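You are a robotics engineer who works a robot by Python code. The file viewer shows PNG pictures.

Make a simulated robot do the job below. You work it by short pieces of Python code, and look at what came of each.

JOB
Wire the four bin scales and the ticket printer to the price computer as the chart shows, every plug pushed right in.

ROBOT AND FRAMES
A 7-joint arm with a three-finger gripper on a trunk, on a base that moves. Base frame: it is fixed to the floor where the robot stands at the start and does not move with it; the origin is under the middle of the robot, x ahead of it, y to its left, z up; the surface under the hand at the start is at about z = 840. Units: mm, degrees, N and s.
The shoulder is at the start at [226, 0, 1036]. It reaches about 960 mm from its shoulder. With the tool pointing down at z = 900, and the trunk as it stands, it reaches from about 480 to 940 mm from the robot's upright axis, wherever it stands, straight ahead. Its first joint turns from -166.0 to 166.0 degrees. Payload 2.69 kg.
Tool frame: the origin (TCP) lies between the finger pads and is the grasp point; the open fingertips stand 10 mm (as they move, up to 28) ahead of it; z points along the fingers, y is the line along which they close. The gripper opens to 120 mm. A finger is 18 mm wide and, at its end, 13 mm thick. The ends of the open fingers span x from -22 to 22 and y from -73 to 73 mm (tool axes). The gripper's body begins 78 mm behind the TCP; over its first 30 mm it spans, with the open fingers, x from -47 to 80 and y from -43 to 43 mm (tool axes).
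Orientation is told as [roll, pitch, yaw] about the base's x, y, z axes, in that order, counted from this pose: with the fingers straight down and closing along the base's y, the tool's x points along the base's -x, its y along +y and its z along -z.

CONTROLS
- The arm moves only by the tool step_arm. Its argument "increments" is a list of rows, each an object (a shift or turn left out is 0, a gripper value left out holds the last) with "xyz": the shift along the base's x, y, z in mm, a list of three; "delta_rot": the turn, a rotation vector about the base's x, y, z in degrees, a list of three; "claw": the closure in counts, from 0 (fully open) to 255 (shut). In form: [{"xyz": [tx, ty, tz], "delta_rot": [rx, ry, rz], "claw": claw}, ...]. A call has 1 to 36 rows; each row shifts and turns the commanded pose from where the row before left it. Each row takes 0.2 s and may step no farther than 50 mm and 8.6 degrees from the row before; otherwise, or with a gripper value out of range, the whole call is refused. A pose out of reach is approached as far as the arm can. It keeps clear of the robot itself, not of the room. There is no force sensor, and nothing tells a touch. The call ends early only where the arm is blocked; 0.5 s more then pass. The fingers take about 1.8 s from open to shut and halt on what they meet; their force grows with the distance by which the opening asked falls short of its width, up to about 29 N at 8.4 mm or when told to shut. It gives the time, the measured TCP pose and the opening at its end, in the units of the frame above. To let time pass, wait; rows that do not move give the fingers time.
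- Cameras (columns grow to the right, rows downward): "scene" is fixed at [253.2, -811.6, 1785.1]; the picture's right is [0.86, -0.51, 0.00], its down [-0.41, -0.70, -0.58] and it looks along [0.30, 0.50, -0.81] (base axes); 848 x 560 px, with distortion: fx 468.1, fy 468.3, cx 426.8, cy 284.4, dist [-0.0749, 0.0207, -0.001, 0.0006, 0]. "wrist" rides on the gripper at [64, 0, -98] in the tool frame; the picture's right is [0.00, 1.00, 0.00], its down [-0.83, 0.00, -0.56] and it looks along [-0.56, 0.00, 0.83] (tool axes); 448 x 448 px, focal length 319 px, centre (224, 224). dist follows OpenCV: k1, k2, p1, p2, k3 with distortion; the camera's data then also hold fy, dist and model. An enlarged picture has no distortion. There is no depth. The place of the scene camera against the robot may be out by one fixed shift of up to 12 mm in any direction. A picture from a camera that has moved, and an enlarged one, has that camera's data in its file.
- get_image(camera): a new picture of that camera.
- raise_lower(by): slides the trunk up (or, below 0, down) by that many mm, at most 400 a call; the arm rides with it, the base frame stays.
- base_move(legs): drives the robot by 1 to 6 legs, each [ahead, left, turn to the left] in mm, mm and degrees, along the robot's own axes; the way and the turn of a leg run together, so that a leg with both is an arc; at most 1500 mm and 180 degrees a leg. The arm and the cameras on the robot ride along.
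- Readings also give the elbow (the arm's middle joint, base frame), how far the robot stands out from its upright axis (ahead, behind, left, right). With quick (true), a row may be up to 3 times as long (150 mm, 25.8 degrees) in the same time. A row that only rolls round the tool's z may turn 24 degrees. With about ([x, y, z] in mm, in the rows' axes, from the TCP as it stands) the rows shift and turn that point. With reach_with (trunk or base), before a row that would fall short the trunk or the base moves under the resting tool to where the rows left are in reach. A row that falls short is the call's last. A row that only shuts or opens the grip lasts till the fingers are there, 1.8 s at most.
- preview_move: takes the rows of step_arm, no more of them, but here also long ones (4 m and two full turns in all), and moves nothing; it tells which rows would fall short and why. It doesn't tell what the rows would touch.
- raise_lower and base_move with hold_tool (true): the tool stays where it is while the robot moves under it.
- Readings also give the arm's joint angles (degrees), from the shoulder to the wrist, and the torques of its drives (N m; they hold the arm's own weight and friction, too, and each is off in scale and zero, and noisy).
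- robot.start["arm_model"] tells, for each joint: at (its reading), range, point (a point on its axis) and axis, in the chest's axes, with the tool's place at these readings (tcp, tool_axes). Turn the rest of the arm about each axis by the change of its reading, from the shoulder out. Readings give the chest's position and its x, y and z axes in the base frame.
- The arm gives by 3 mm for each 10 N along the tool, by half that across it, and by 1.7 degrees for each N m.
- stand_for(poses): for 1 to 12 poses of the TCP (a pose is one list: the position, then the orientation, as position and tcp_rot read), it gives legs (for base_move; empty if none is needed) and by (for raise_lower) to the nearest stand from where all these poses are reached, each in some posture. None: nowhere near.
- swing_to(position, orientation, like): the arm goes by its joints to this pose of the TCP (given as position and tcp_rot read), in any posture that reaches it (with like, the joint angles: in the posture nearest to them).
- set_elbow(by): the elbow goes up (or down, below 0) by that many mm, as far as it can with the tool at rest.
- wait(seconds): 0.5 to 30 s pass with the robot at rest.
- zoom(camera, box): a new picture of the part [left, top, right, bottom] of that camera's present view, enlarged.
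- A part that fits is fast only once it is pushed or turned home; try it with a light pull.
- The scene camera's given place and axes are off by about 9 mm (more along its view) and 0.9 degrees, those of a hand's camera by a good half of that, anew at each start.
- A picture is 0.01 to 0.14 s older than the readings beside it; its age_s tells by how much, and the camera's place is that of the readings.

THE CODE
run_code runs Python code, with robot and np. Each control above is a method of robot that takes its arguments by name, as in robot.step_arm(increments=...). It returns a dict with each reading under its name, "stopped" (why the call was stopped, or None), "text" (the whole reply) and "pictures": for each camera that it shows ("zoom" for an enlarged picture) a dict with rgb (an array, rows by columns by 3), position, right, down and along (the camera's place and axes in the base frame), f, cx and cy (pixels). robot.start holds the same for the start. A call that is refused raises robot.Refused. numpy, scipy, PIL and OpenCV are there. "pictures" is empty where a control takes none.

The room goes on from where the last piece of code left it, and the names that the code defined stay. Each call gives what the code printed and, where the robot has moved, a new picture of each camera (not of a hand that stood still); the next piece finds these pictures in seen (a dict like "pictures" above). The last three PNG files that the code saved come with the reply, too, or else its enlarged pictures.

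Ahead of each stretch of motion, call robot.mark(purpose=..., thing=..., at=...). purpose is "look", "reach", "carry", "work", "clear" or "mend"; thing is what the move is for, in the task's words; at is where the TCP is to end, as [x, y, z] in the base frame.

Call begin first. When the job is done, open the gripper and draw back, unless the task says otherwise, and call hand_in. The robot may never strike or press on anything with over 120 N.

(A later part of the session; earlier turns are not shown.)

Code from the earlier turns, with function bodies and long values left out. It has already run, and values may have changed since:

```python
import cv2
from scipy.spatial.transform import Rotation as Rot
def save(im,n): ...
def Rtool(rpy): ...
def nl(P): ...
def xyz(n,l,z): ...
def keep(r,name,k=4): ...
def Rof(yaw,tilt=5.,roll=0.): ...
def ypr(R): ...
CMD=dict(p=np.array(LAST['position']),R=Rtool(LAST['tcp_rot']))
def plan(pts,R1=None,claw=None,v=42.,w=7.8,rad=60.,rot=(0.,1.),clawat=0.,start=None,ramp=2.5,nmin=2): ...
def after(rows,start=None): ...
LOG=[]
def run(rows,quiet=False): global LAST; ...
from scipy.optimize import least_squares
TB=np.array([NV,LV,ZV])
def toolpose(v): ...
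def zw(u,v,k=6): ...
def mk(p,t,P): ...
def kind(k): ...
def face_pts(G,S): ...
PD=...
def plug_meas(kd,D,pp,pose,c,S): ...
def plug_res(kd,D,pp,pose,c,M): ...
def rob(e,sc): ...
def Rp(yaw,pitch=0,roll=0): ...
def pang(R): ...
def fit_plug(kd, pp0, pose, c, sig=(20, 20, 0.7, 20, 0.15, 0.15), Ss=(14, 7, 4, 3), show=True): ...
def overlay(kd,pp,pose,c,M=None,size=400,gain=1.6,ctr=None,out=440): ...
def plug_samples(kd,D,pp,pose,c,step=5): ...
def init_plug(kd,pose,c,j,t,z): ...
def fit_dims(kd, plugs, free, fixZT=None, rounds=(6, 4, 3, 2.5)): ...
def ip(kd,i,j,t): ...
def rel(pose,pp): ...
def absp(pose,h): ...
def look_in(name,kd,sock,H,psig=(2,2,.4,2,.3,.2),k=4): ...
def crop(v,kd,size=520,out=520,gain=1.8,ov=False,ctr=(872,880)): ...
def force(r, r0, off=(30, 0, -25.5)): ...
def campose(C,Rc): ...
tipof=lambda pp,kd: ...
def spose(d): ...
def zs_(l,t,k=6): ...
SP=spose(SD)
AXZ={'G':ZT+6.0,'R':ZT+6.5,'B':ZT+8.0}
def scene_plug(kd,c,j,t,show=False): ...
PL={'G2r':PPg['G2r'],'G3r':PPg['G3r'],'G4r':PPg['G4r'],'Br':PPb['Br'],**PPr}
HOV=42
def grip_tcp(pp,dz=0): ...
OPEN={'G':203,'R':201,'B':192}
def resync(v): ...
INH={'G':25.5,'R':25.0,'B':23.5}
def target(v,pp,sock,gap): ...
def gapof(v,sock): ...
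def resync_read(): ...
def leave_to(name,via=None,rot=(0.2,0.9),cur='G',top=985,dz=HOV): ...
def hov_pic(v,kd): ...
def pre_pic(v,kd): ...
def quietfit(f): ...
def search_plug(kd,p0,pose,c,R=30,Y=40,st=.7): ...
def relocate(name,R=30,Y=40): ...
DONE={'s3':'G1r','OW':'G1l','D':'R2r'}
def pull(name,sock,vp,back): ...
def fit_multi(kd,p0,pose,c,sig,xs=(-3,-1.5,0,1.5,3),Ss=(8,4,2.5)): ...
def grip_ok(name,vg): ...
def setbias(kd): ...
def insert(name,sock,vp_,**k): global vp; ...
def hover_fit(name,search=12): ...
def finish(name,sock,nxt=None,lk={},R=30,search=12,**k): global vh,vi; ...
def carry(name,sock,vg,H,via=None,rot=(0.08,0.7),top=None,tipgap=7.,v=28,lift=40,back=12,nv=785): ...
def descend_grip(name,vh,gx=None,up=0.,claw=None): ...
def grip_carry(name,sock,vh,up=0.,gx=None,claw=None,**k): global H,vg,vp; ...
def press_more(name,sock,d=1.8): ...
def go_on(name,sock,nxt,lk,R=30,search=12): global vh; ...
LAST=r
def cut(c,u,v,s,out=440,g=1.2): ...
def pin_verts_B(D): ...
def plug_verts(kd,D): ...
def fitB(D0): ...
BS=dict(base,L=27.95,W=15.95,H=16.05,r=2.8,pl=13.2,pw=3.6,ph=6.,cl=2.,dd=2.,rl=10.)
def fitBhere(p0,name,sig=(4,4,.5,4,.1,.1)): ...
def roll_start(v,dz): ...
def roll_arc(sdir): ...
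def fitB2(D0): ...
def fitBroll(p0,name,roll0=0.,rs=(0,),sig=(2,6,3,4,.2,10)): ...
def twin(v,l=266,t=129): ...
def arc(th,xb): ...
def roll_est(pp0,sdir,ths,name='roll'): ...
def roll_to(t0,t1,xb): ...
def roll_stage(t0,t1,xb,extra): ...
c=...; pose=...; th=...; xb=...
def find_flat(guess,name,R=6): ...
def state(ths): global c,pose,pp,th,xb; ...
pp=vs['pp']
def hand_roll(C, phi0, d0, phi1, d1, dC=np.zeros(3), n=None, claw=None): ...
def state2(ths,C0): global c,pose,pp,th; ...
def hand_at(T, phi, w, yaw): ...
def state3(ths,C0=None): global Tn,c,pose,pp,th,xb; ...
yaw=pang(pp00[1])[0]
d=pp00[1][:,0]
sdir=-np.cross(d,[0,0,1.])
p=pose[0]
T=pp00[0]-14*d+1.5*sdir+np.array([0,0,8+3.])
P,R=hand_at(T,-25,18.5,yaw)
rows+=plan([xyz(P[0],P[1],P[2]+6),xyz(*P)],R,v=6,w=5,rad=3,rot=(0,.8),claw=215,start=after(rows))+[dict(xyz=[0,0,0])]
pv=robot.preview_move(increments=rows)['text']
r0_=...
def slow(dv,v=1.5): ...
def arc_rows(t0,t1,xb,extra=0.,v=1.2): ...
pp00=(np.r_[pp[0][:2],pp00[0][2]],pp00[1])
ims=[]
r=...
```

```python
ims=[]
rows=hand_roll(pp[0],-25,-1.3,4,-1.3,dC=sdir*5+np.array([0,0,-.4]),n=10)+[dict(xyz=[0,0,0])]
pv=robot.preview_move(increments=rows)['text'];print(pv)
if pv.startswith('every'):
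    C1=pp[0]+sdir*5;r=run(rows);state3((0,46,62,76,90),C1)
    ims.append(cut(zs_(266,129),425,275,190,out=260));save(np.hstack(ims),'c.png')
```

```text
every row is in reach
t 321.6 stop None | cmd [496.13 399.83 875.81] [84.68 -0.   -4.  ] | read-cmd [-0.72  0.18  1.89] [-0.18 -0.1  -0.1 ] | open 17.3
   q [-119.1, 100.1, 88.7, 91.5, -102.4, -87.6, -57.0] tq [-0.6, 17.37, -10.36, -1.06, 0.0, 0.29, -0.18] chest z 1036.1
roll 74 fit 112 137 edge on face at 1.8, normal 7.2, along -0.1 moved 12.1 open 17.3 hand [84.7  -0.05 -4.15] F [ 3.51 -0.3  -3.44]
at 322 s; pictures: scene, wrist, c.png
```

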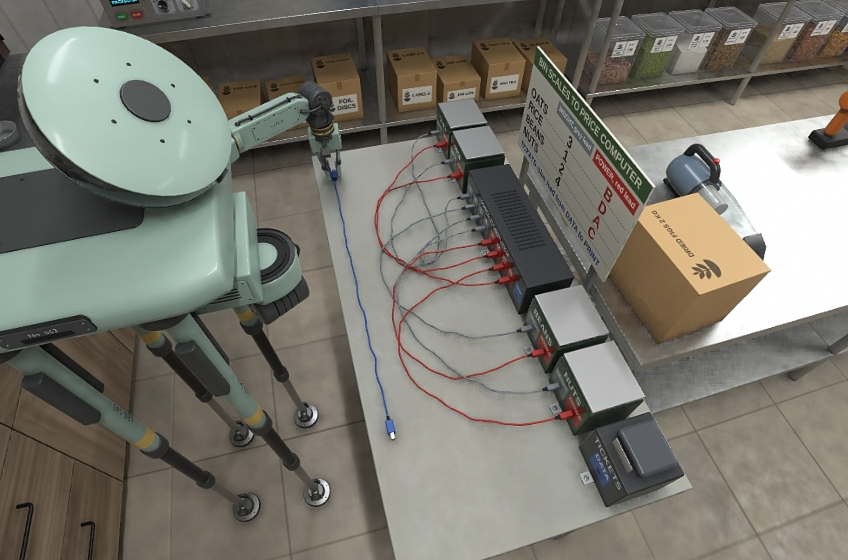

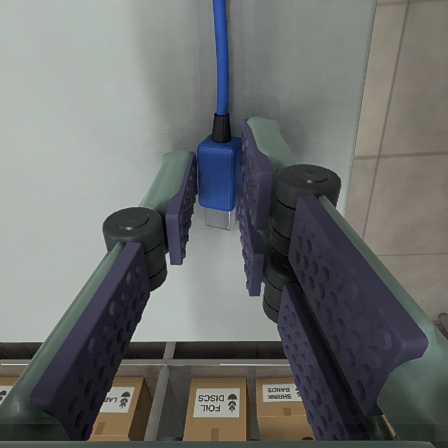

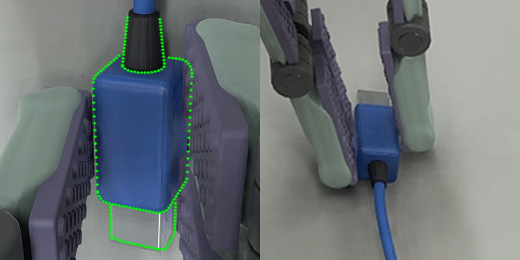

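```python
ims=[]
for ph1,sh_ in [(18,0),(18,-20),(18,-40),(14,-20),(12,0)]:
    rows=hand_roll(pp[0],4,-1.3,ph1,-1.3,dC=sdir*(2+sh_)+np.array([0,0,-.9]),n=max(5,int(abs(sh_)/5)))+[dict(xyz=[0,0,0])]
    pv=robot.preview_move(increments=rows)['text'];print(ph1,sh_,pv[:90])
    if pv.startswith('every'): break
if pv.startswith('every'):
    C1=pp[0]+sdir*(2+sh_);r=run(rows);state3((0,62,76,90),C1)
    ims.append(cut(zs_(266,129),425,275,190,out=260));save(np.hstack(ims),'c.png')
```

```text
18 0 every row is in reach
t 323.8 stop None | cmd [487.11 400.66 873.54] [ 84.68  -0.   -18.  ] | read-cmd [-0.85 -0.47  2.36] [-0.18  0.4   0.  ] | open 17.3
   q [-119.9, 71.5, 60.9, 94.5, -83.0, -104.6, -53.6] tq [-0.95, 18.32, -9.38, 2.84, -0.04, 0.52, -0.18] chest z 1033.4
roll 94 fit 113 136 edge on face at 1.7, normal 7.4, along 0.0 moved 14.3 open 17.3 hand [ 84.62   0.3  -18.01] F [ 4.19 -0.96  0.94]
at 324 s; pictures: scene, wrist, c.png
```

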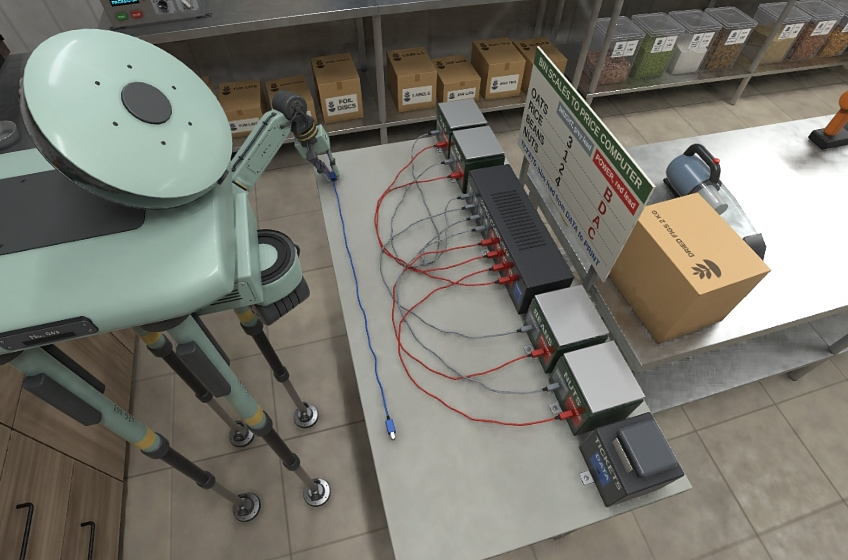

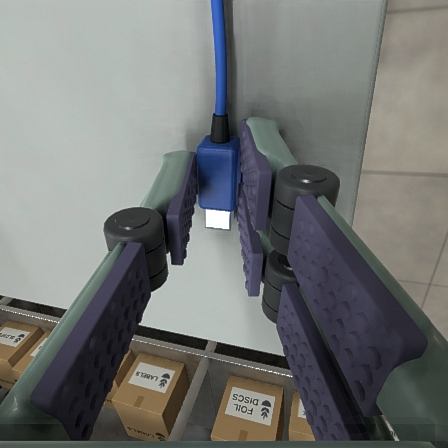

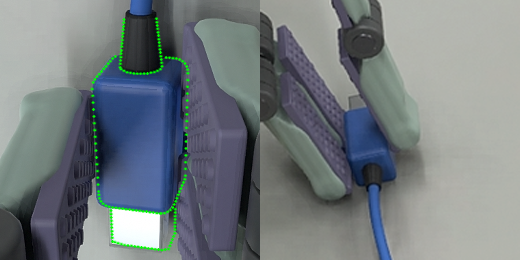

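```python
ims=[];print(nl(LAST['elbow']))
rows=[dict(claw=209)]+hand_roll(pp[0],18,-1.3,0,1.0,dC=sdir*.7+np.array([0,0,1.0]),n=5)+[dict(xyz=[0,0,0])]
C1=pp[0];r=run(rows);print(nl(r['elbow']));state3((0,62,76,90),C1)
ims.append(cut(zs_(266,129),425,275,190,out=260));save(np.hstack(ims),'c.png')
```

```text
[170.6  191.05 934.9 ]
t 325.7 stop None | cmd [495.49 399.89 873.68] [84.68 -0.   -0.  ] | read-cmd [-0.86  0.33 -0.08] [-0.08  0.2   0.  ] | open 21.5
   q [-114.9, 84.8, 74.5, 90.9, -84.8, -105.6, -58.9] tq [-1.29, 19.46, -11.5, 1.21, -0.05, 0.18, -0.12] chest z 1038.7
[ 199.15  218.18 1013.6 ]
roll 0 fit 115 135 edge on face at 9.0, normal -1.1, along -0.3 moved 14.5 open 21.5 hand [84.66  0.08  0.03] F [ 2.81 -1.47  2.33]
at 326 s; pictures: scene, wrist, c.png
```

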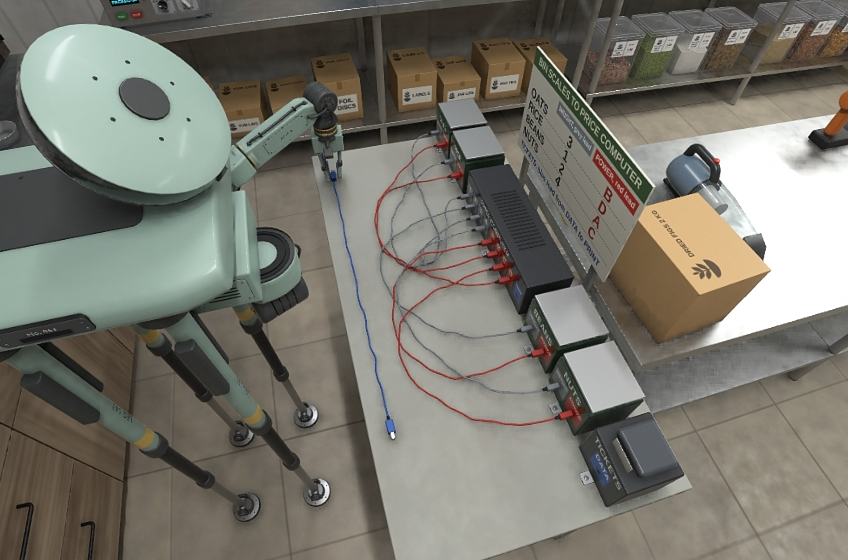

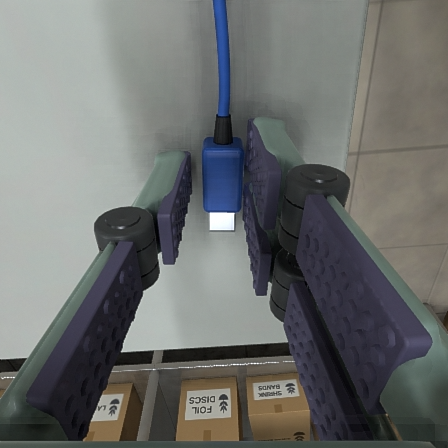

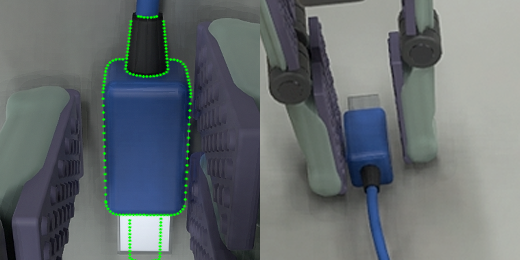

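```python
BF=dict(BS,H=15.85,W=15.85,pw=5.9,ph=3.6,pl=12.6,dd=1.2,cl=1.7);PD['B']=BF
def refit_pin(v):
    global BF
    for S in (8,4,2.5):
        M=plug_meas('B',BF,v['pp'],v['pose'],v['cam'],S);k=M[0][:,3]==1;M=tuple(m[k] for m in M)
        x=least_squares(lambda x:np.r_[rob(plug_res('B',dict(BF,pw=x[0],pl=x[1]),v['pp'],v['pose'],v['cam'],M),.8),(x-[5.9,12.6])/1],[BF['pw'],BF['pl']]).x;BF=dict(BF,pw=x[0],pl=x[1])
    PD['B']=BF;print('pin',x)
def regrip(name,v,gx=24.7):
    kd='B';resync(v);pp=v['pp'];yaw=pang(pp[1])[0];d=Rp(yaw)[:,0];P=pp[0]-gx*d;P[2]=pp[0][2]+INH['B']
    mk('reach','plug of the blue lead',xyz(*P))
    r=run(plan([xyz(*P)],Rof(yaw),v=4,w=2.5)+[dict(xyz=[0,0,0])],True)
    c=zw(218,192,4);pose=toolpose(dict(p=np.array(r['position']),R=Rtool(r['tcp_rot']),cam=c))
    q=fit_multi(kd,(pose[0]+gx*d-np.array([0,0,INH[kd]]),Rp(yaw)),pose,c,sig=(3,3,.7,3,.1,.1),Ss=(14,6,3));e=q[0]-pose[0]
    err=(e@d-gx)*d+(e-(e@d)*d)*[1,1,0]+np.array([0,0,INH[kd]+e[2]]);print('  before closing: ahead %.2f side %.2f below %.2f'%(e@d,np.cross(d,e)[2],-e[2]))
    rows=[dict(xyz=[float(x) for x in xyz(*err)]),dict(xyz=[0,0,0])] if (abs(e@d-gx)>.45 or abs(err[2])>1.2) and np.linalg.norm(err)<5 else []
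    r=run(rows+[dict(claw=255)]);v=keep(r,'grip'+name);v['pose']=toolpose(v);v['up']=0
    v['pp']=fit_multi(kd,(v['pose'][0]+gx*d-np.array([0,0,INH[kd]]),Rp(yaw)),v['pose'],v['cam'],sig=(3,3,.7,3,.1,.1));e=v['pp'][0]-v['pose'][0]
    print('  nose ahead %.2f, side %.2f, below %.2f (by reading %.2f)'%(e@d,np.cross(d,e)[2],-e[2],v['pose'][0][2]-AXZ[kd]));return v,rel(v['pose'],v['pp'])
vs=keep(LAST,'flatBl');vs['pose']=toolpose(vs);vs['pp']=fit_multi('B',(pp[0],Rp(pang(pp[1])[0])),vs['pose'],vs['cam'],sig=(3,3,1.5,3,.1,.1));refit_pin(vs);print(vs['pp'][0],pang(vs['pp'][1]))
vg,H=regrip('Bl',vs);a=crop(vg,'B',ov=True,out=400,ctr=(872,770));save(a,'c.png')
if grip_ok('Bl',vg):
    vp=carry('Bl','PRINT',vg,H,via=[(600,330,968),(785,-140,968)],rot=(.1,.75),v=27)
    if vp: save(np.hstack([a,crop(vp,'B',ov=True,size=700,out=400,ctr=(872,900))]),'c.png')
```

```text
plug fit n 176 / 196
pin [ 5.12 12.23]
[494.38 414.44 846.48] [84.44  0.05 -0.02]
  plug fit n 184 / 193
  before closing: ahead 24.75 side -0.71 below 23.94
t 328.4 stop None | cmd [491.99 389.85 870.78] [84.44  5.   -0.  ] | read-cmd [-0.95  0.43  0.32] [-0.34 -0.1   0.  ] | open 15.9
   q [-119.3, 90.4, 80.5, 98.0, -87.4, -97.1, -62.2] tq [-0.97, 18.61, -11.72, -0.04, 0.1, 0.2, -0.09] chest z 1035.3
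  plug fit n 184 / 199
  nose ahead 24.61, side -0.14, below 23.76 (by reading 25.43)
t 335.1 stop None | cmd [ 806.4  -172.    908.49] [0.09 4.74 0.02] | read-cmd [ 0.45  0.84 -0.19] [ 0.11 -0.14  0.28] | open 16.6
   q [-48.7, 102.8, 83.4, 107.1, -99.9, -90.2, -59.4] tq [-0.44, 16.49, -11.59, -2.66, 0.06, 0.16, -0.14] chest z 1035.5
face: n 75 / 82 rms 0.38 pose [ 806.55 -171.32  907.55] [0.24 4.73 0.23] vs reading [-0.21  0.66 -0.56] [-0.09  0.07 -0.04]
plug: n 188 / 208 rms 0.62 d [ 0.13  0.03 -0.1   0.23  0.29  0.02] -> [ 831.23 -171.12  883.64] [0.41 0.28 0.23]
  nose-socket [-18.96   0.88   0.65] tip-socket [-6.73  0.96  0.71]
at 335 s; pictures: scene, wrist, c.png
```

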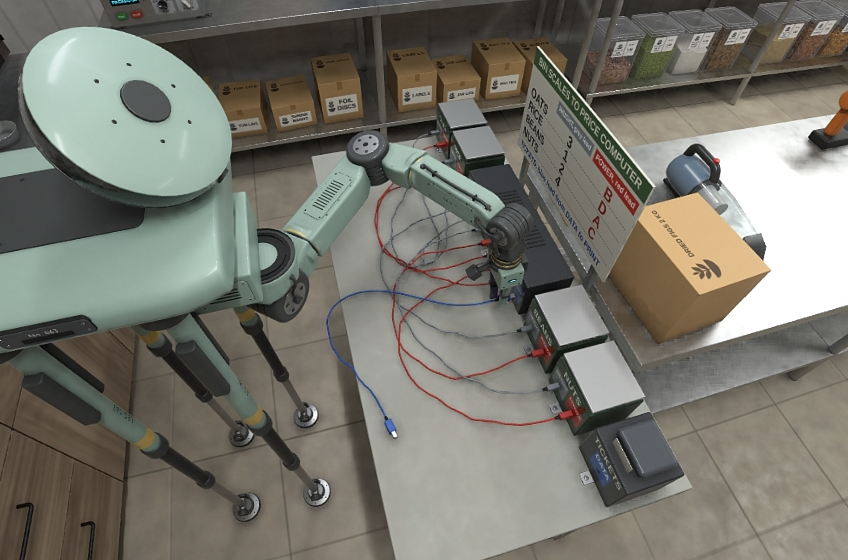

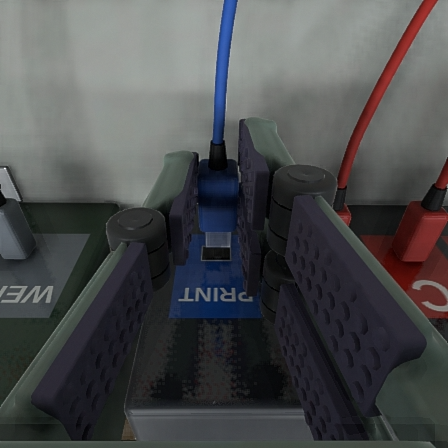

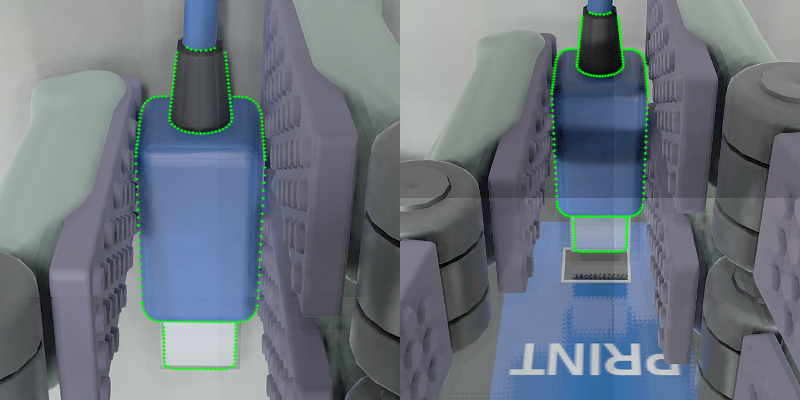

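```python
import inspect
finish('Bl','PRINT',press=5.5)
```

```text
  nose-socket [-9.01 -0.18  0.59] tip-socket [ 3.22 -0.18  0.57]
ENTER depth 3.6 F [ 4.81 -1.12 -1.  ]
  nose-socket [-0.19 -0.24  0.73] tip-socket [12.04 -0.29  0.63]
HOME gap -0.33 F [14.34 -2.39 -0.9 ]
  nose-socket [-0.22 -0.2   0.61] tip-socket [12.01 -0.28  0.7 ]
PULL gap -0.21 F [-4.29  1.68  0.14]
at 338 s; pictures: scene, wrist, c.png
```

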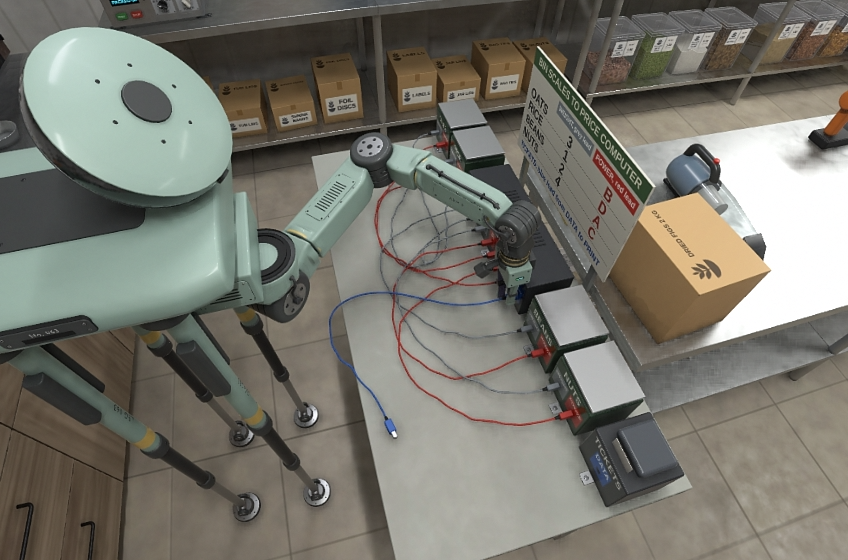

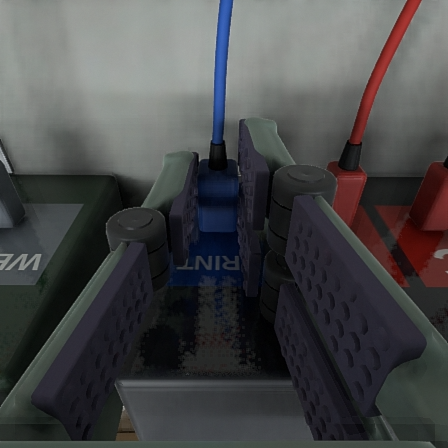

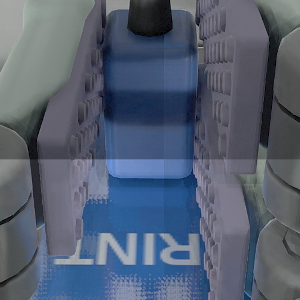

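```python
print(BS);print(BF);print(INH,AXZ,OPEN,HOV)
PD['B']=BS
p0=(np.array([490.,-405,PL['Br'][0][2]]),Rp(-80))
PL['Br0']=PL['Br'];PL['Br']=p0
pp,sc,imr=relocate('Br',30,40)
c=zs_(391-35,427-23) if False else None
z=robot.zoom(camera='scene',box=[371,405,411,445])['pictures']['zoom']
save(np.hstack([cv2.resize(imr,(500,500)),cv2.resize(z['rgb'],(500,500))]),'c.png')
print(z['rgb'].shape)
```

```text
{'L': np.float64(27.907681062055186), 'W': np.float64(15.83415953009809), 'H': 15.7, 'r': np.float64(2.6613855913231776), 'pl': np.float64(12.591931941586479), 'pw': np.float64(3.1332383002154898), 'ph': np.float64(6.263099051066251), 'cl': 2.0, 'cr': 3.8, 'rl': np.float64(9.904778084199295), 'r0': np.float64(3.9118325766449686), 'r1': np.float64(2.755975509335803), 'rc': 2.1, 'dd': 2.0}
{'L': np.float64(27.907681062055186), 'W': 15.85, 'H': 15.85, 'r': np.float64(2.6613855913231776), 'pl': np.float64(12.233786191505038), 'pw': np.float64(5.1208988469354555), 'ph': 3.6, 'cl': 1.7, 'cr': 3.8, 'rl': np.float64(9.904778084199295), 'r0': np.float64(3.9118325766449686), 'r1': np.float64(2.755975509335803), 'rc': 2.1, 'dd': 1.2}
{'G': 25.9, 'R': 25.5, 'B': 24.3} {'G': 844.05, 'R': 844.55, 'B': 846.05} {'G': 202, 'R': 202, 'B': 192} 42
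relocate Br score 16.2 inl 25 / 30 [ 491.68 -400.19  846.05] yaw -75.8 moved [ 1.68  4.81 -0.08]
(565, 848, 3)
at 338 s; pictures: c.png
```

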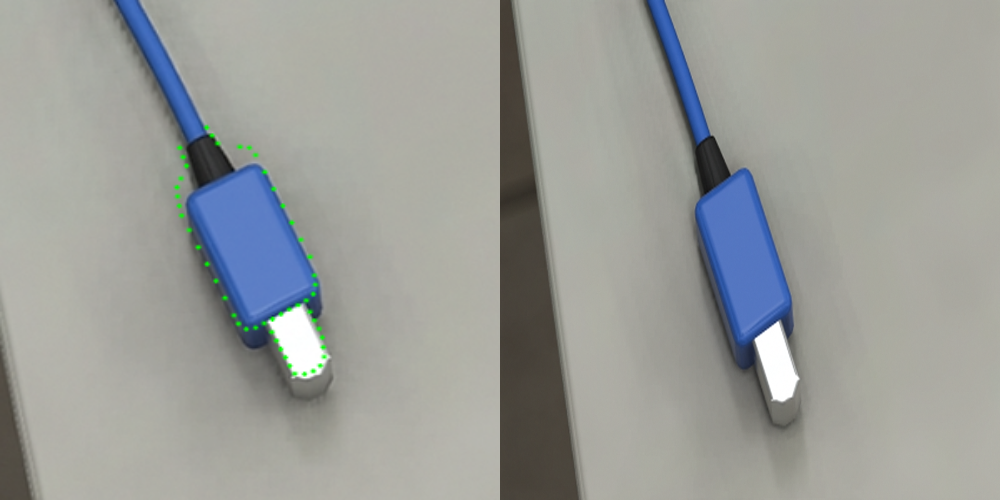

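```python
p1=(pp[0]+4*pp[1][:,0],pp[1])
c=zs_(391-70,427-47)
pq,M=fit_plug('B',p1,SP,c,sig=(3,3,.05,5,.05,.05),Ss=(6,3,2.5),show=False);e=plug_res('B',PD['B'],pq,SP,c,M)
print(pq[0],pang(pq[1]),(abs(e)<1.2).sum(),len(e))
a=overlay('B',pq,SP,c,size=200,gain=1.1,out=560)
c2=zs_(530,430)
save(np.hstack([a,c2['rgb'][:560]]),'c.png')
```

```text
[ 491.94 -404.02  846.05] [-77.44  -0.     0.  ] 28 40
at 338 s; pictures: c.png
```

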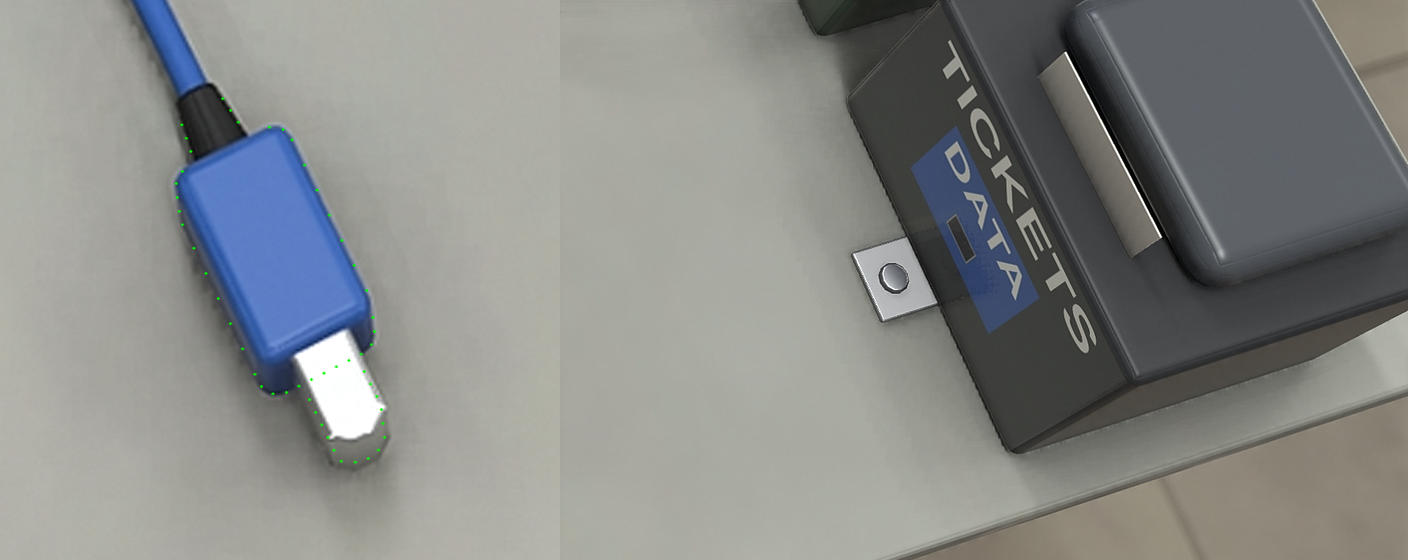

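```python
PL['Br']=pq
```

```text
at 338 s; pictures: none, as the robot has not moved
```

```python
pp00=PL['Br'];yaw=pang(pp00[1])[0];d_=pp00[1][:,0]
sdir=np.array([d_[1],-d_[0],0.]);print('sdir',sdir)
ctr=pp00[0]-14*d_
Th=ctr+1.5*sdir+np.array([0,0,11+16])
Ph,Rh=hand_at(Th,-25,18.5,yaw);print(Ph,ypr(Rh))
p=nl(np.array(LAST['position']));print(p)
st=(np.array(LAST['position']),Rtool(LAST['tcp_rot']))
pts=[(p[0]-8,p[1],p[2]+50),(p[0]-60,p[1]-25,985),(Ph[0]+35,Ph[1]+15,960),Ph]
rows=plan([xyz(*q) for q in pts],Rh,rot=(.2,.92),rad=45,claw=215,clawat=.3,start=st)
print(len(rows));pv=robot.preview_move(increments=rows);print(pv['text'])
rows2=rows+[dict(xyz=[0,0,-22.])]+[dict(xyz=[float(x) for x in xyz(*(sdir*10))])]
rr=hand_roll(ctr,-25,-1.3,18,-1.3,dC=sdir*5,n=5)
print(robot.preview_move(increments=rows2+rr)['text'])
print(LAST['joint angles'],LAST['elbow'] if 'elbow' in LAST else LAST.keys())
```

```text
sdir [-0.98 -0.22  0.  ]
[ 507.25 -386.27  894.7 ] [-77.44  -0.   -25.  ]
[ 825.47 -170.82  908.  ]
17
every row is in reach
every row is in reach
[-47.3, 102.7, 84.1, 103.4, -99.8, -89.8, -56.6] [588.7, -40.7, 1117.5]
at 338 s; pictures: scene, wrist
```

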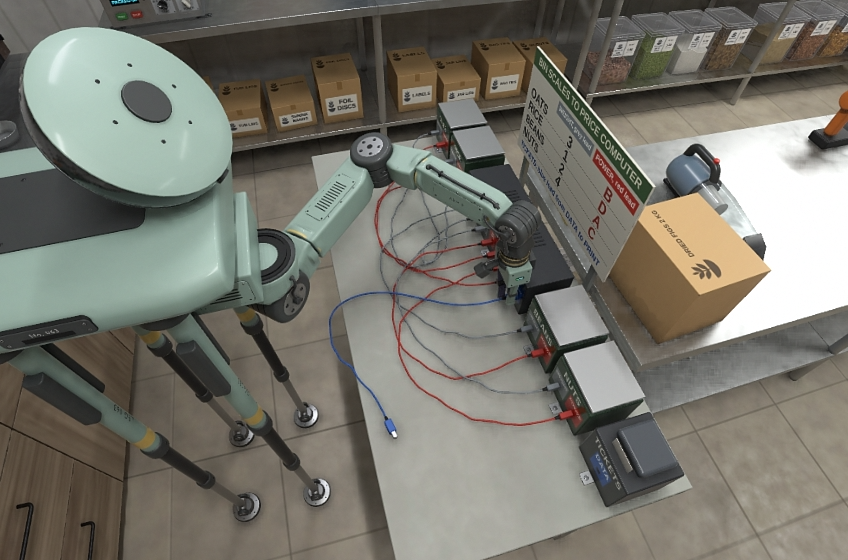

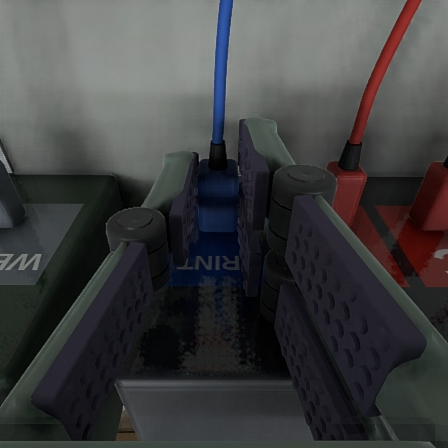

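```python
DONE['PRINT']='Bl'
p=nl(CMD['p'])
mk('clear','seated plug in PRINT',xyz(p[0]-8,p[1],p[2]+45))
run([dict(claw=OPEN['B'])],quiet=True);resync_read();p=nl(CMD['p'])
P1,_=hand_at(ctr+1.5*sdir+np.array([0,0,8]),-25,18.5,yaw)
mk('reach','second plug of the blue lead',xyz(*P1))
pts=[(p[0]-8,p[1],p[2]+50),(p[0]-60,p[1]-25,985),(Ph[0]+35,Ph[1]+15,960),Ph]
rows=plan([xyz(*q) for q in pts],Rh,rot=(.2,.92),rad=45,claw=215,clawat=.3)
assert robot.preview_move(increments=rows)['text'].startswith('every row')
r=run(rows)
PD['B']=BS
vh=hover_fit('Br',8)
save(overlay('B',vh['pp'],vh['pose'],vh['cam'],size=500,out=600,gain=1.2),'c.png')
```

```text
t 343.0 stop None | cmd [ 507.25 -386.27  894.7 ] [-77.44   0.   -25.  ] | read-cmd [-1.97 -2.44 -1.9 ] [-0.06 -0.1  -0.  ] | open 19.2
   q [-22.2, 89.1, 77.3, 127.4, -119.0, -88.4, -30.0] tq [-1.23, 13.21, -10.24, -0.85, -0.6, 0.48, -0.2] chest z 1033.9
plug: n 149 / 160 rms 0.71 d [-0.04 -0.05  0.62 -0.35  0.03  0.  ] -> [ 490.89 -405.    846.67] [-77.8    0.03   0.  ]
  hover score 15.4 moved [-1.05 -0.97  0.62]
at 343 s; pictures: scene, wrist, c.png
```

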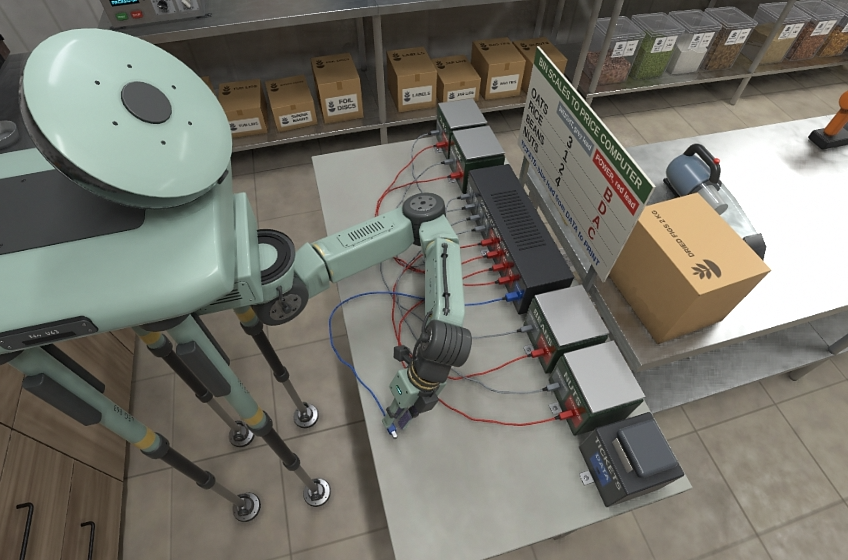

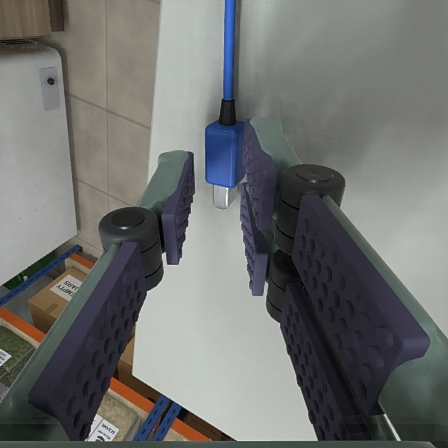

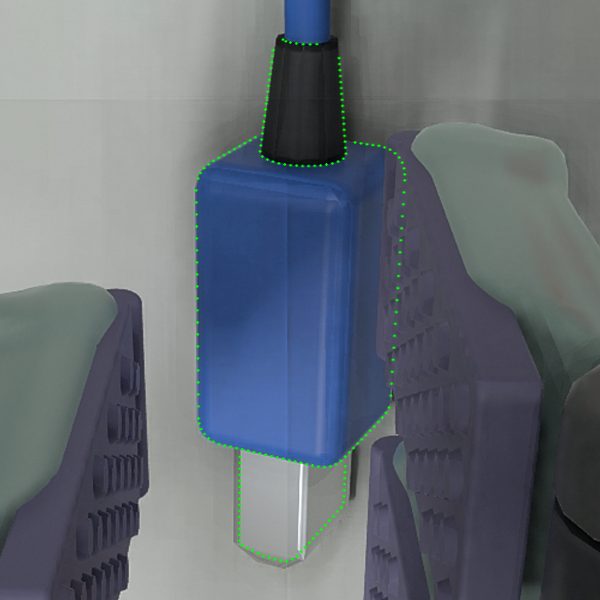

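```python
print(vh['pose'][0],ypr(TB.T@vh['pose'][1]),nl(np.array(LAST['position'])))
pp00=vh['pp'];pp00=(pp00[0],Rp(pang(pp00[1])[0]));yaw=pang(pp00[1])[0];d_=pp00[1][:,0];sdir=np.array([d_[1],-d_[0],0.]);ctr=pp00[0]-14*d_
P1,R1=hand_at(ctr+1.5*sdir+np.array([0,0,11]),-25,19.0,yaw)
print(P1)
resync(vh)
r=run(plan([xyz(*P1)],R1,v=6,ramp=1.5)+[dict(xyz=[0,0,0])])
r0_=r;ims=[]
src=inspect.getsource(state3).replace('zw(215,176,3)','zw(228,178,3)');exec(src)
state3((0,));print('Tn-top',Tn[2]-pp[0][2]-7.85,pp[0],pose[0])
save(np.hstack([cv2.resize(ims[-1],(520,520)),cv2.resize(c['rgb'],(520,520))]),'c.png')
```

```text
[ 505.12 -387.97  892.58] [-77.26  -0.22 -25.04] [ 505.28 -388.71  892.8 ]
[ 506.53 -387.29  879.21]
t 344.1 stop None | cmd [ 506.53 -387.29  879.21] [-77.8  -0.  -25. ] | read-cmd [1.66 0.49 1.79] [-0.   0.1  0.3] | open 19.2
   q [-22.6, 88.1, 78.7, 127.9, -117.0, -88.0, -29.2] tq [-1.22, 12.93, -9.74, -0.71, -0.57, 0.34, -0.12] chest z 1033.9
roll 1 fit 103 139 edge on face at 1.1, normal 11.4, along -0.1 moved -0.3 open 19.2 hand [-77.68   0.06 -24.66] F [0. 0. 0.]
Tn-top 3.535675686054015 [ 491.29 -405.26  847.64] [ 507.28 -387.32  880.65]
at 344 s; pictures: scene, wrist, c.png
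```

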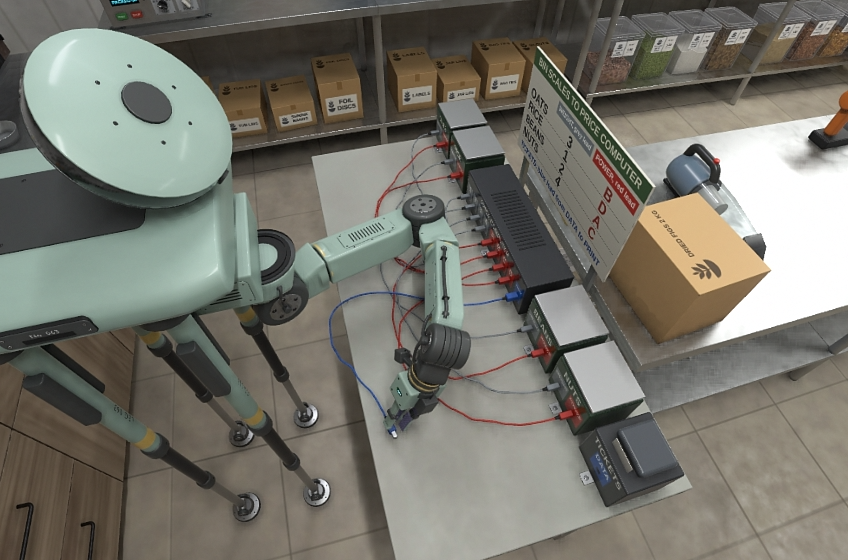

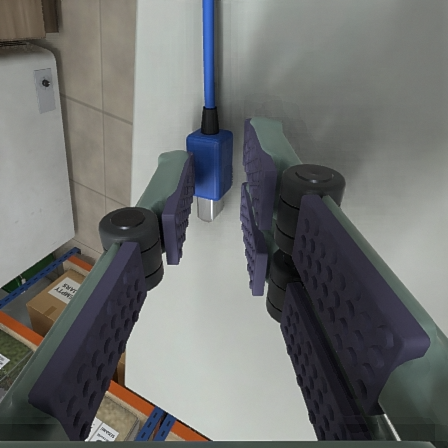

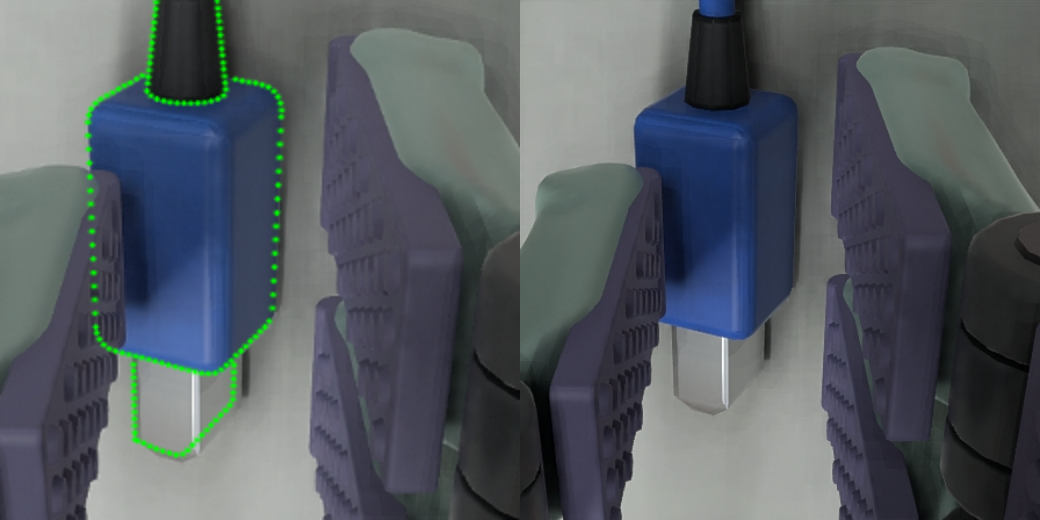

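```python
pp00=(np.r_[pp[0][:2],pp00[0][2]],pp00[1])
mk('work','roll the second blue plug flat',xyz(*(pose[0]+sdir*6-[0,0,7])))
r=run(slow(np.array([0,0,-5.2]))+[dict(xyz=[0,0,0])])
state3((0,))
save(np.hstack([cv2.resize(ims[-1],(520,520)),cv2.resize(c['rgb'],(520,520))]),'c.png')
```

```text
t 345.4 stop None | cmd [ 506.53 -387.29  874.01] [-77.8  -0.  -25. ] | read-cmd [1.05 0.84 1.39] [-0.   0.3  0.1] | open 19.2
   q [-22.8, 87.6, 79.3, 127.9, -116.5, -87.9, -28.9] tq [-0.91, 12.51, -9.25, -0.56, -0.4, 0.26, -0.15] chest z 1033.9
roll 2 fit 109 132 edge on face at 0.6, normal 7.7, along -0.2 moved -0.5 open 19.2 hand [-77.73   0.19 -24.83] F [-0.06 -0.12 -2.06]
at 345 s; pictures: scene, wrist, c.png
```

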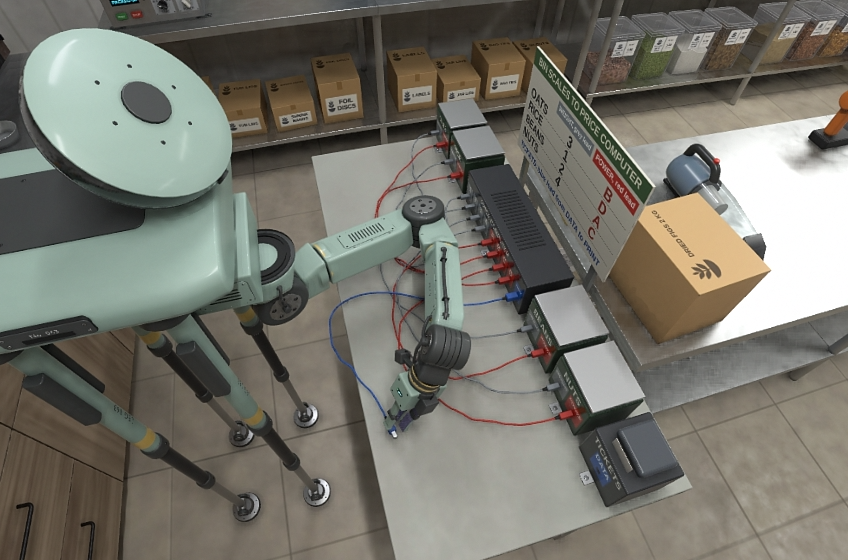

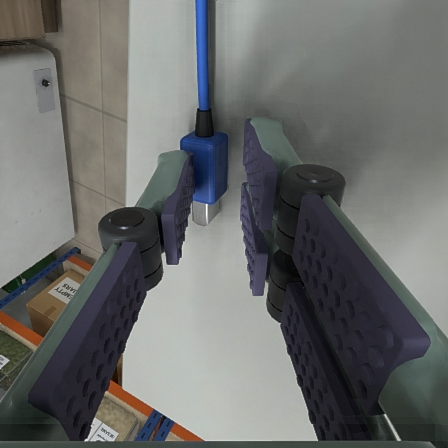

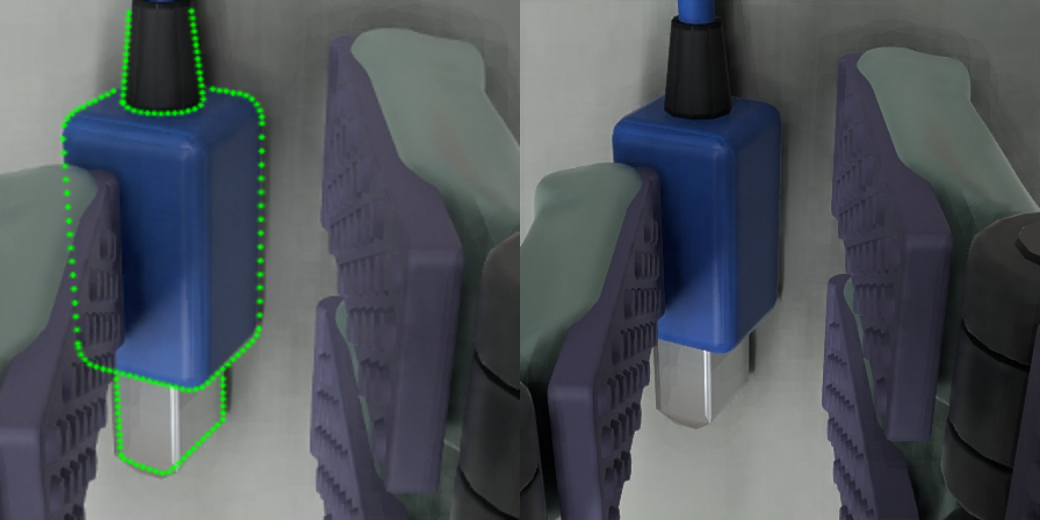

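```python
xb0=xb
r=run([dict(xyz=[0,0,-.7])]+arc_rows(0,20,xb,.2)+[dict(xyz=[0,0,0])])
src=inspect.getsource(state3) if False else src
src=src.replace('zw(228,178,3)','zw(220,178,3)');exec(src)
state3((0,10,20))
save(np.hstack([cv2.resize(ims[-1],(520,520)),cv2.resize(c['rgb'],(520,520))]),'c.png')
```

```text
t 346.9 stop None | cmd [ 500.88 -388.51  873.91] [-77.8  -0.  -25. ] | read-cmd [1.88 1.11 2.99] [-0.   0.3  0. ] | open 19.4
   q [-22.5, 87.6, 79.1, 128.5, -116.5, -87.5, -29.7] tq [-0.68, 12.94, -7.92, 0.03, -0.13, 0.16, -0.2] chest z 1033.9
roll 20 fit 94 135 edge on face at 0.7, normal 7.4, along -0.2 moved 3.3 open 19.4 hand [-77.71   0.19 -24.97] F [-0.49 -0.35 -6.43]
at 347 s; pictures: scene, wrist, c.png
```

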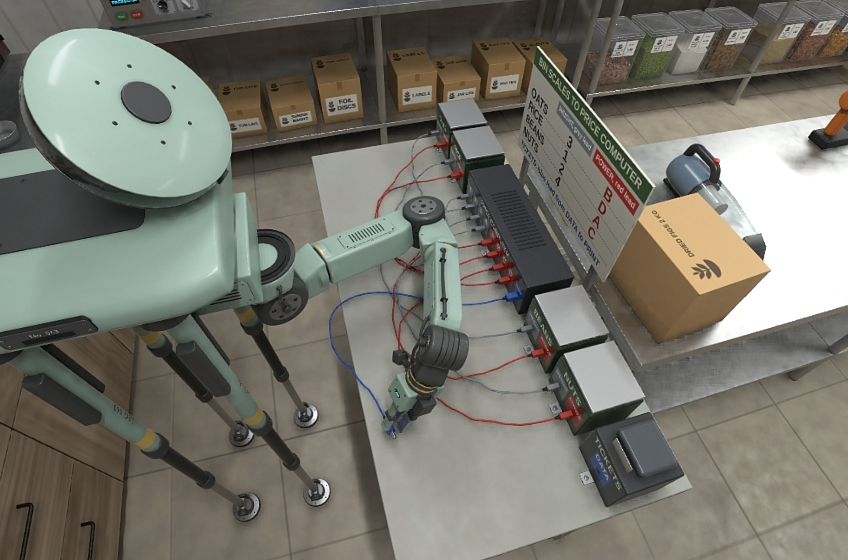

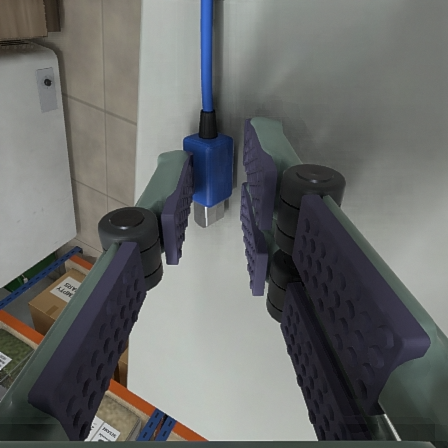

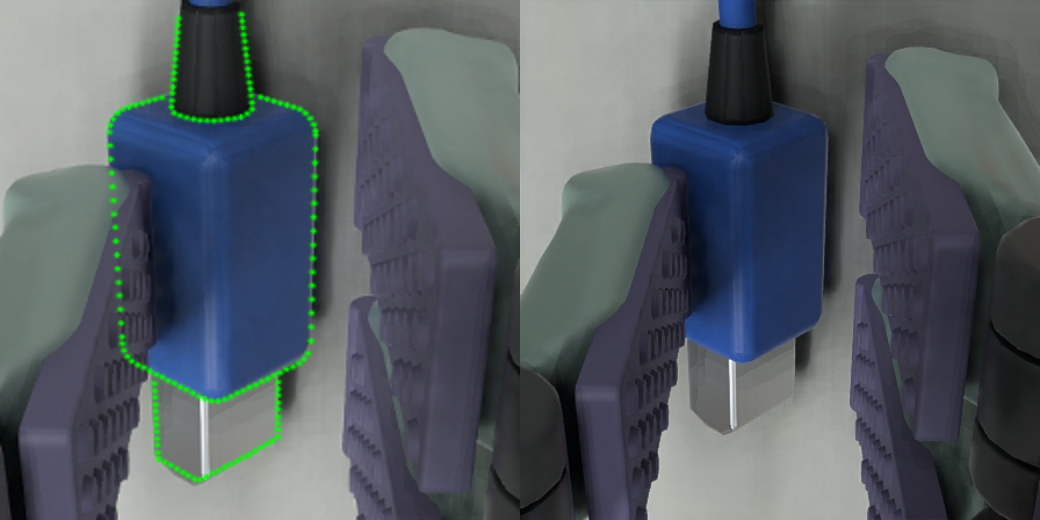

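```python
r=run(arc_rows(th,43,xb,.1)+[dict(xyz=[0,0,0])])
state3((20,33,43))
save(np.hstack([cv2.resize(ims[-1],(520,520)),cv2.resize(c['rgb'],(520,520))]),'c.png')
```

```text
t 348.5 stop None | cmd [ 494.47 -389.9   872.61] [-77.8  -0.  -25. ] | read-cmd [0.76 1.66 3.69] [-0.   0.3  0.1] | open 20.1
   q [-21.9, 87.5, 79.2, 129.3, -116.3, -86.9, -30.9] tq [-1.62, 13.55, -8.53, -0.72, 0.41, -0.07, -0.21] chest z 1033.9
roll 44 fit 113 159 edge on face at 1.8, normal 7.5, along 0.1 moved 7.6 open 20.1 hand [-77.67   0.23 -24.94] F [ 2.28  0.   -5.27]
at 349 s; pictures: scene, wrist, c.png
```

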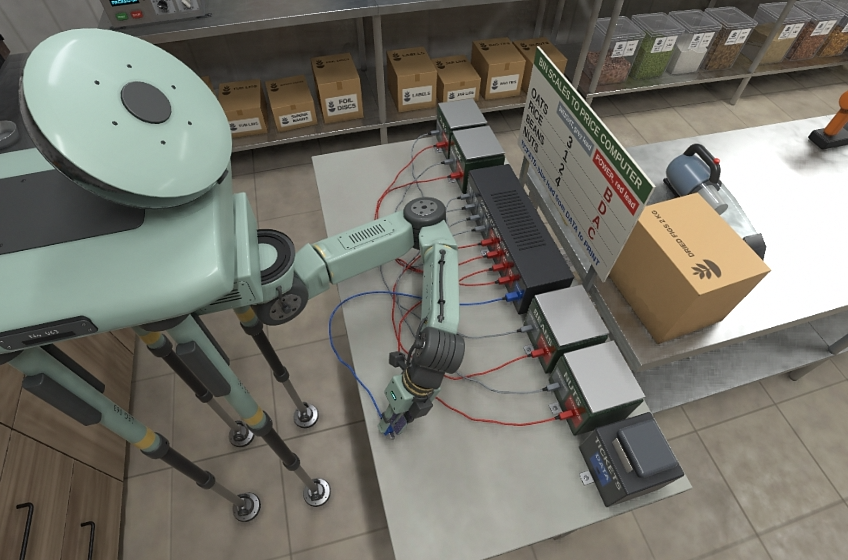

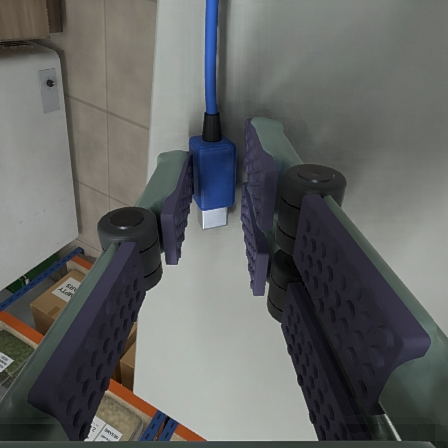

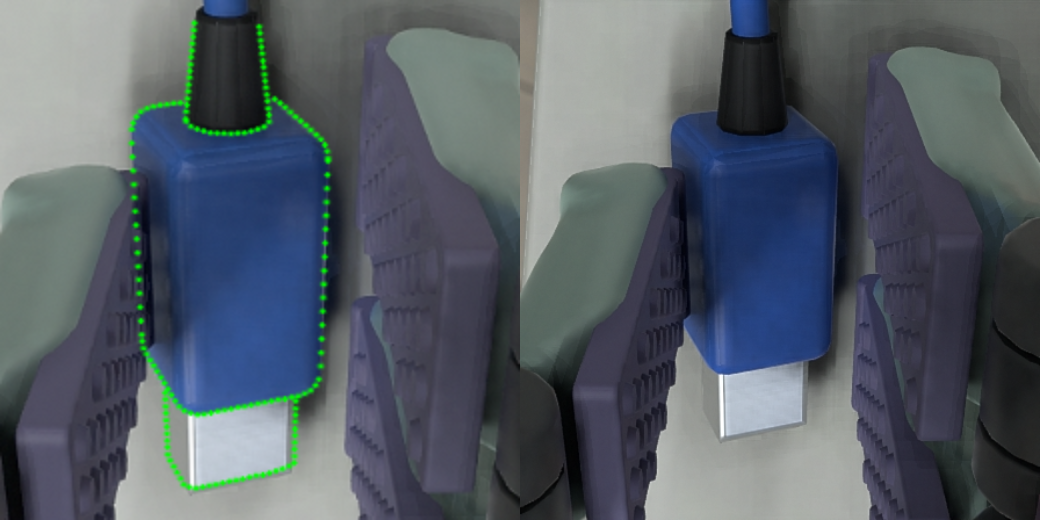

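```python
for L_ in LOG[-26:]:
    r_=L_['r'];print(r_['t'],nl(L_['cp']).round(1),ypr(L_['cR']).round(1),'rd',nl(np.array(r_['position'])-L_['cp']).round(1),'open',r_['opening'])
print(pose[0],pp[0],pp00[0])
```

```text
308.1 [502.4 399.7 883.6] [85.8  0.1 -0. ] rd [1.9 0.1 0.2] open 19.9
308.9 [498.5 400.  881.7] [85.8  0.1 -0. ] rd [1.3 2.  2. ] open 19.9
309.8 [504.7 399.6 881.6] [85.8  0.1 -0. ] rd [-0.2  0.1  1.3] open 20.5
311.0 [508.9 399.3 879.9] [85.8  0.1 -0. ] rd [ 0.5 -0.3  1.1] open 20.5
312.0 [511.7 399.  876.3] [85.8  0.1  6. ] rd [ 1.3 -0.  -0.3] open 20.5
314.3 [527.3 396.9 879.7] [84.7 -0.  25. ] rd [-1.8 -0.2  0. ] open 18.5
315.2 [527.3 396.9 874.4] [84.7 -0.  25. ] rd [-0.1  0.2  1.7] open 18.5
316.4 [521.6 397.5 874.9] [84.7 -0.  25. ] rd [-0.5  0.8  3. ] open 18.5
317.3 [518.1 397.8 874.3] [84.7 -0.  25. ] rd [-0.8  0.8  3.9] open 18.6
318.4 [515.6 398.  873.5] [84.7 -0.  25. ] rd [-1.8 -0.   2.3] open 18.6
319.3 [515.6 398.  873.5] [84.7 -0.  25. ] rd [-1.8  0.1  2.6] open 18.0
321.6 [496.1 399.8 875.8] [84.7 -0.  -4. ] rd [-0.7  0.2  1.9] open 17.3
323.8 [487.1 400.7 873.5] [ 84.7  -0.  -18. ] rd [-0.8 -0.5  2.4] open 17.3
325.7 [495.5 399.9 873.7] [84.7 -0.  -0. ] rd [-0.9  0.3 -0.1] open 21.5
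327.2 [492.  389.9 870.8] [84.4  5.  -0. ] rd [-1.   0.4  0.4] open 21.5
328.4 [492.  389.9 870.8] [84.4  5.  -0. ] rd [-1.   0.4  0.3] open 15.9
335.1 [ 806.4 -172.   908.5] [0.1 4.7 0. ] rd [ 0.4  0.8 -0.2] open 16.6
336.2 [ 817.9 -171.9  907.7] [-0.1  4.4  0. ] rd [-0.7 -0.6  0.9] open 16.6
337.4 [ 831.1 -171.9  907.7] [-0.1  4.4  0. ] rd [-5.3  0.9  0.8] open 16.6
338.4 [ 822.8 -171.9  907.7] [-0.1  4.4  0. ] rd [2.6 1.1 0.3] open 16.6
339.2 [ 822.8 -171.9  907.7] [-0.1  4.4  0. ] rd [ 1.2 -0.1  1.5] open 29.5
343.0 [ 507.2 -386.3  894.7] [-77.4   0.  -25. ] rd [-2.  -2.4 -1.9] open 19.2
344.1 [ 506.5 -387.3  879.2] [-77.8  -0.  -25. ] rd [1.7 0.5 1.8] open 19.2
345.4 [ 506.5 -387.3  874. ] [-77.8  -0.  -25. ] rd [1.1 0.8 1.4] open 19.2
346.9 [ 500.9 -388.5  873.9] [-77.8  -0.  -25. ] rd [1.9 1.1 3. ] open 19.4
348.5 [ 494.5 -389.9  872.6] [-77.8  -0.  -25. ] rd [0.8 1.7 3.7] open 20.1
[ 494.77 -388.36  875.65] [ 483.52 -405.18  850.05] [ 491.29 -405.26  846.67]
at 349 s; pictures: none, as the robot has not moved
```

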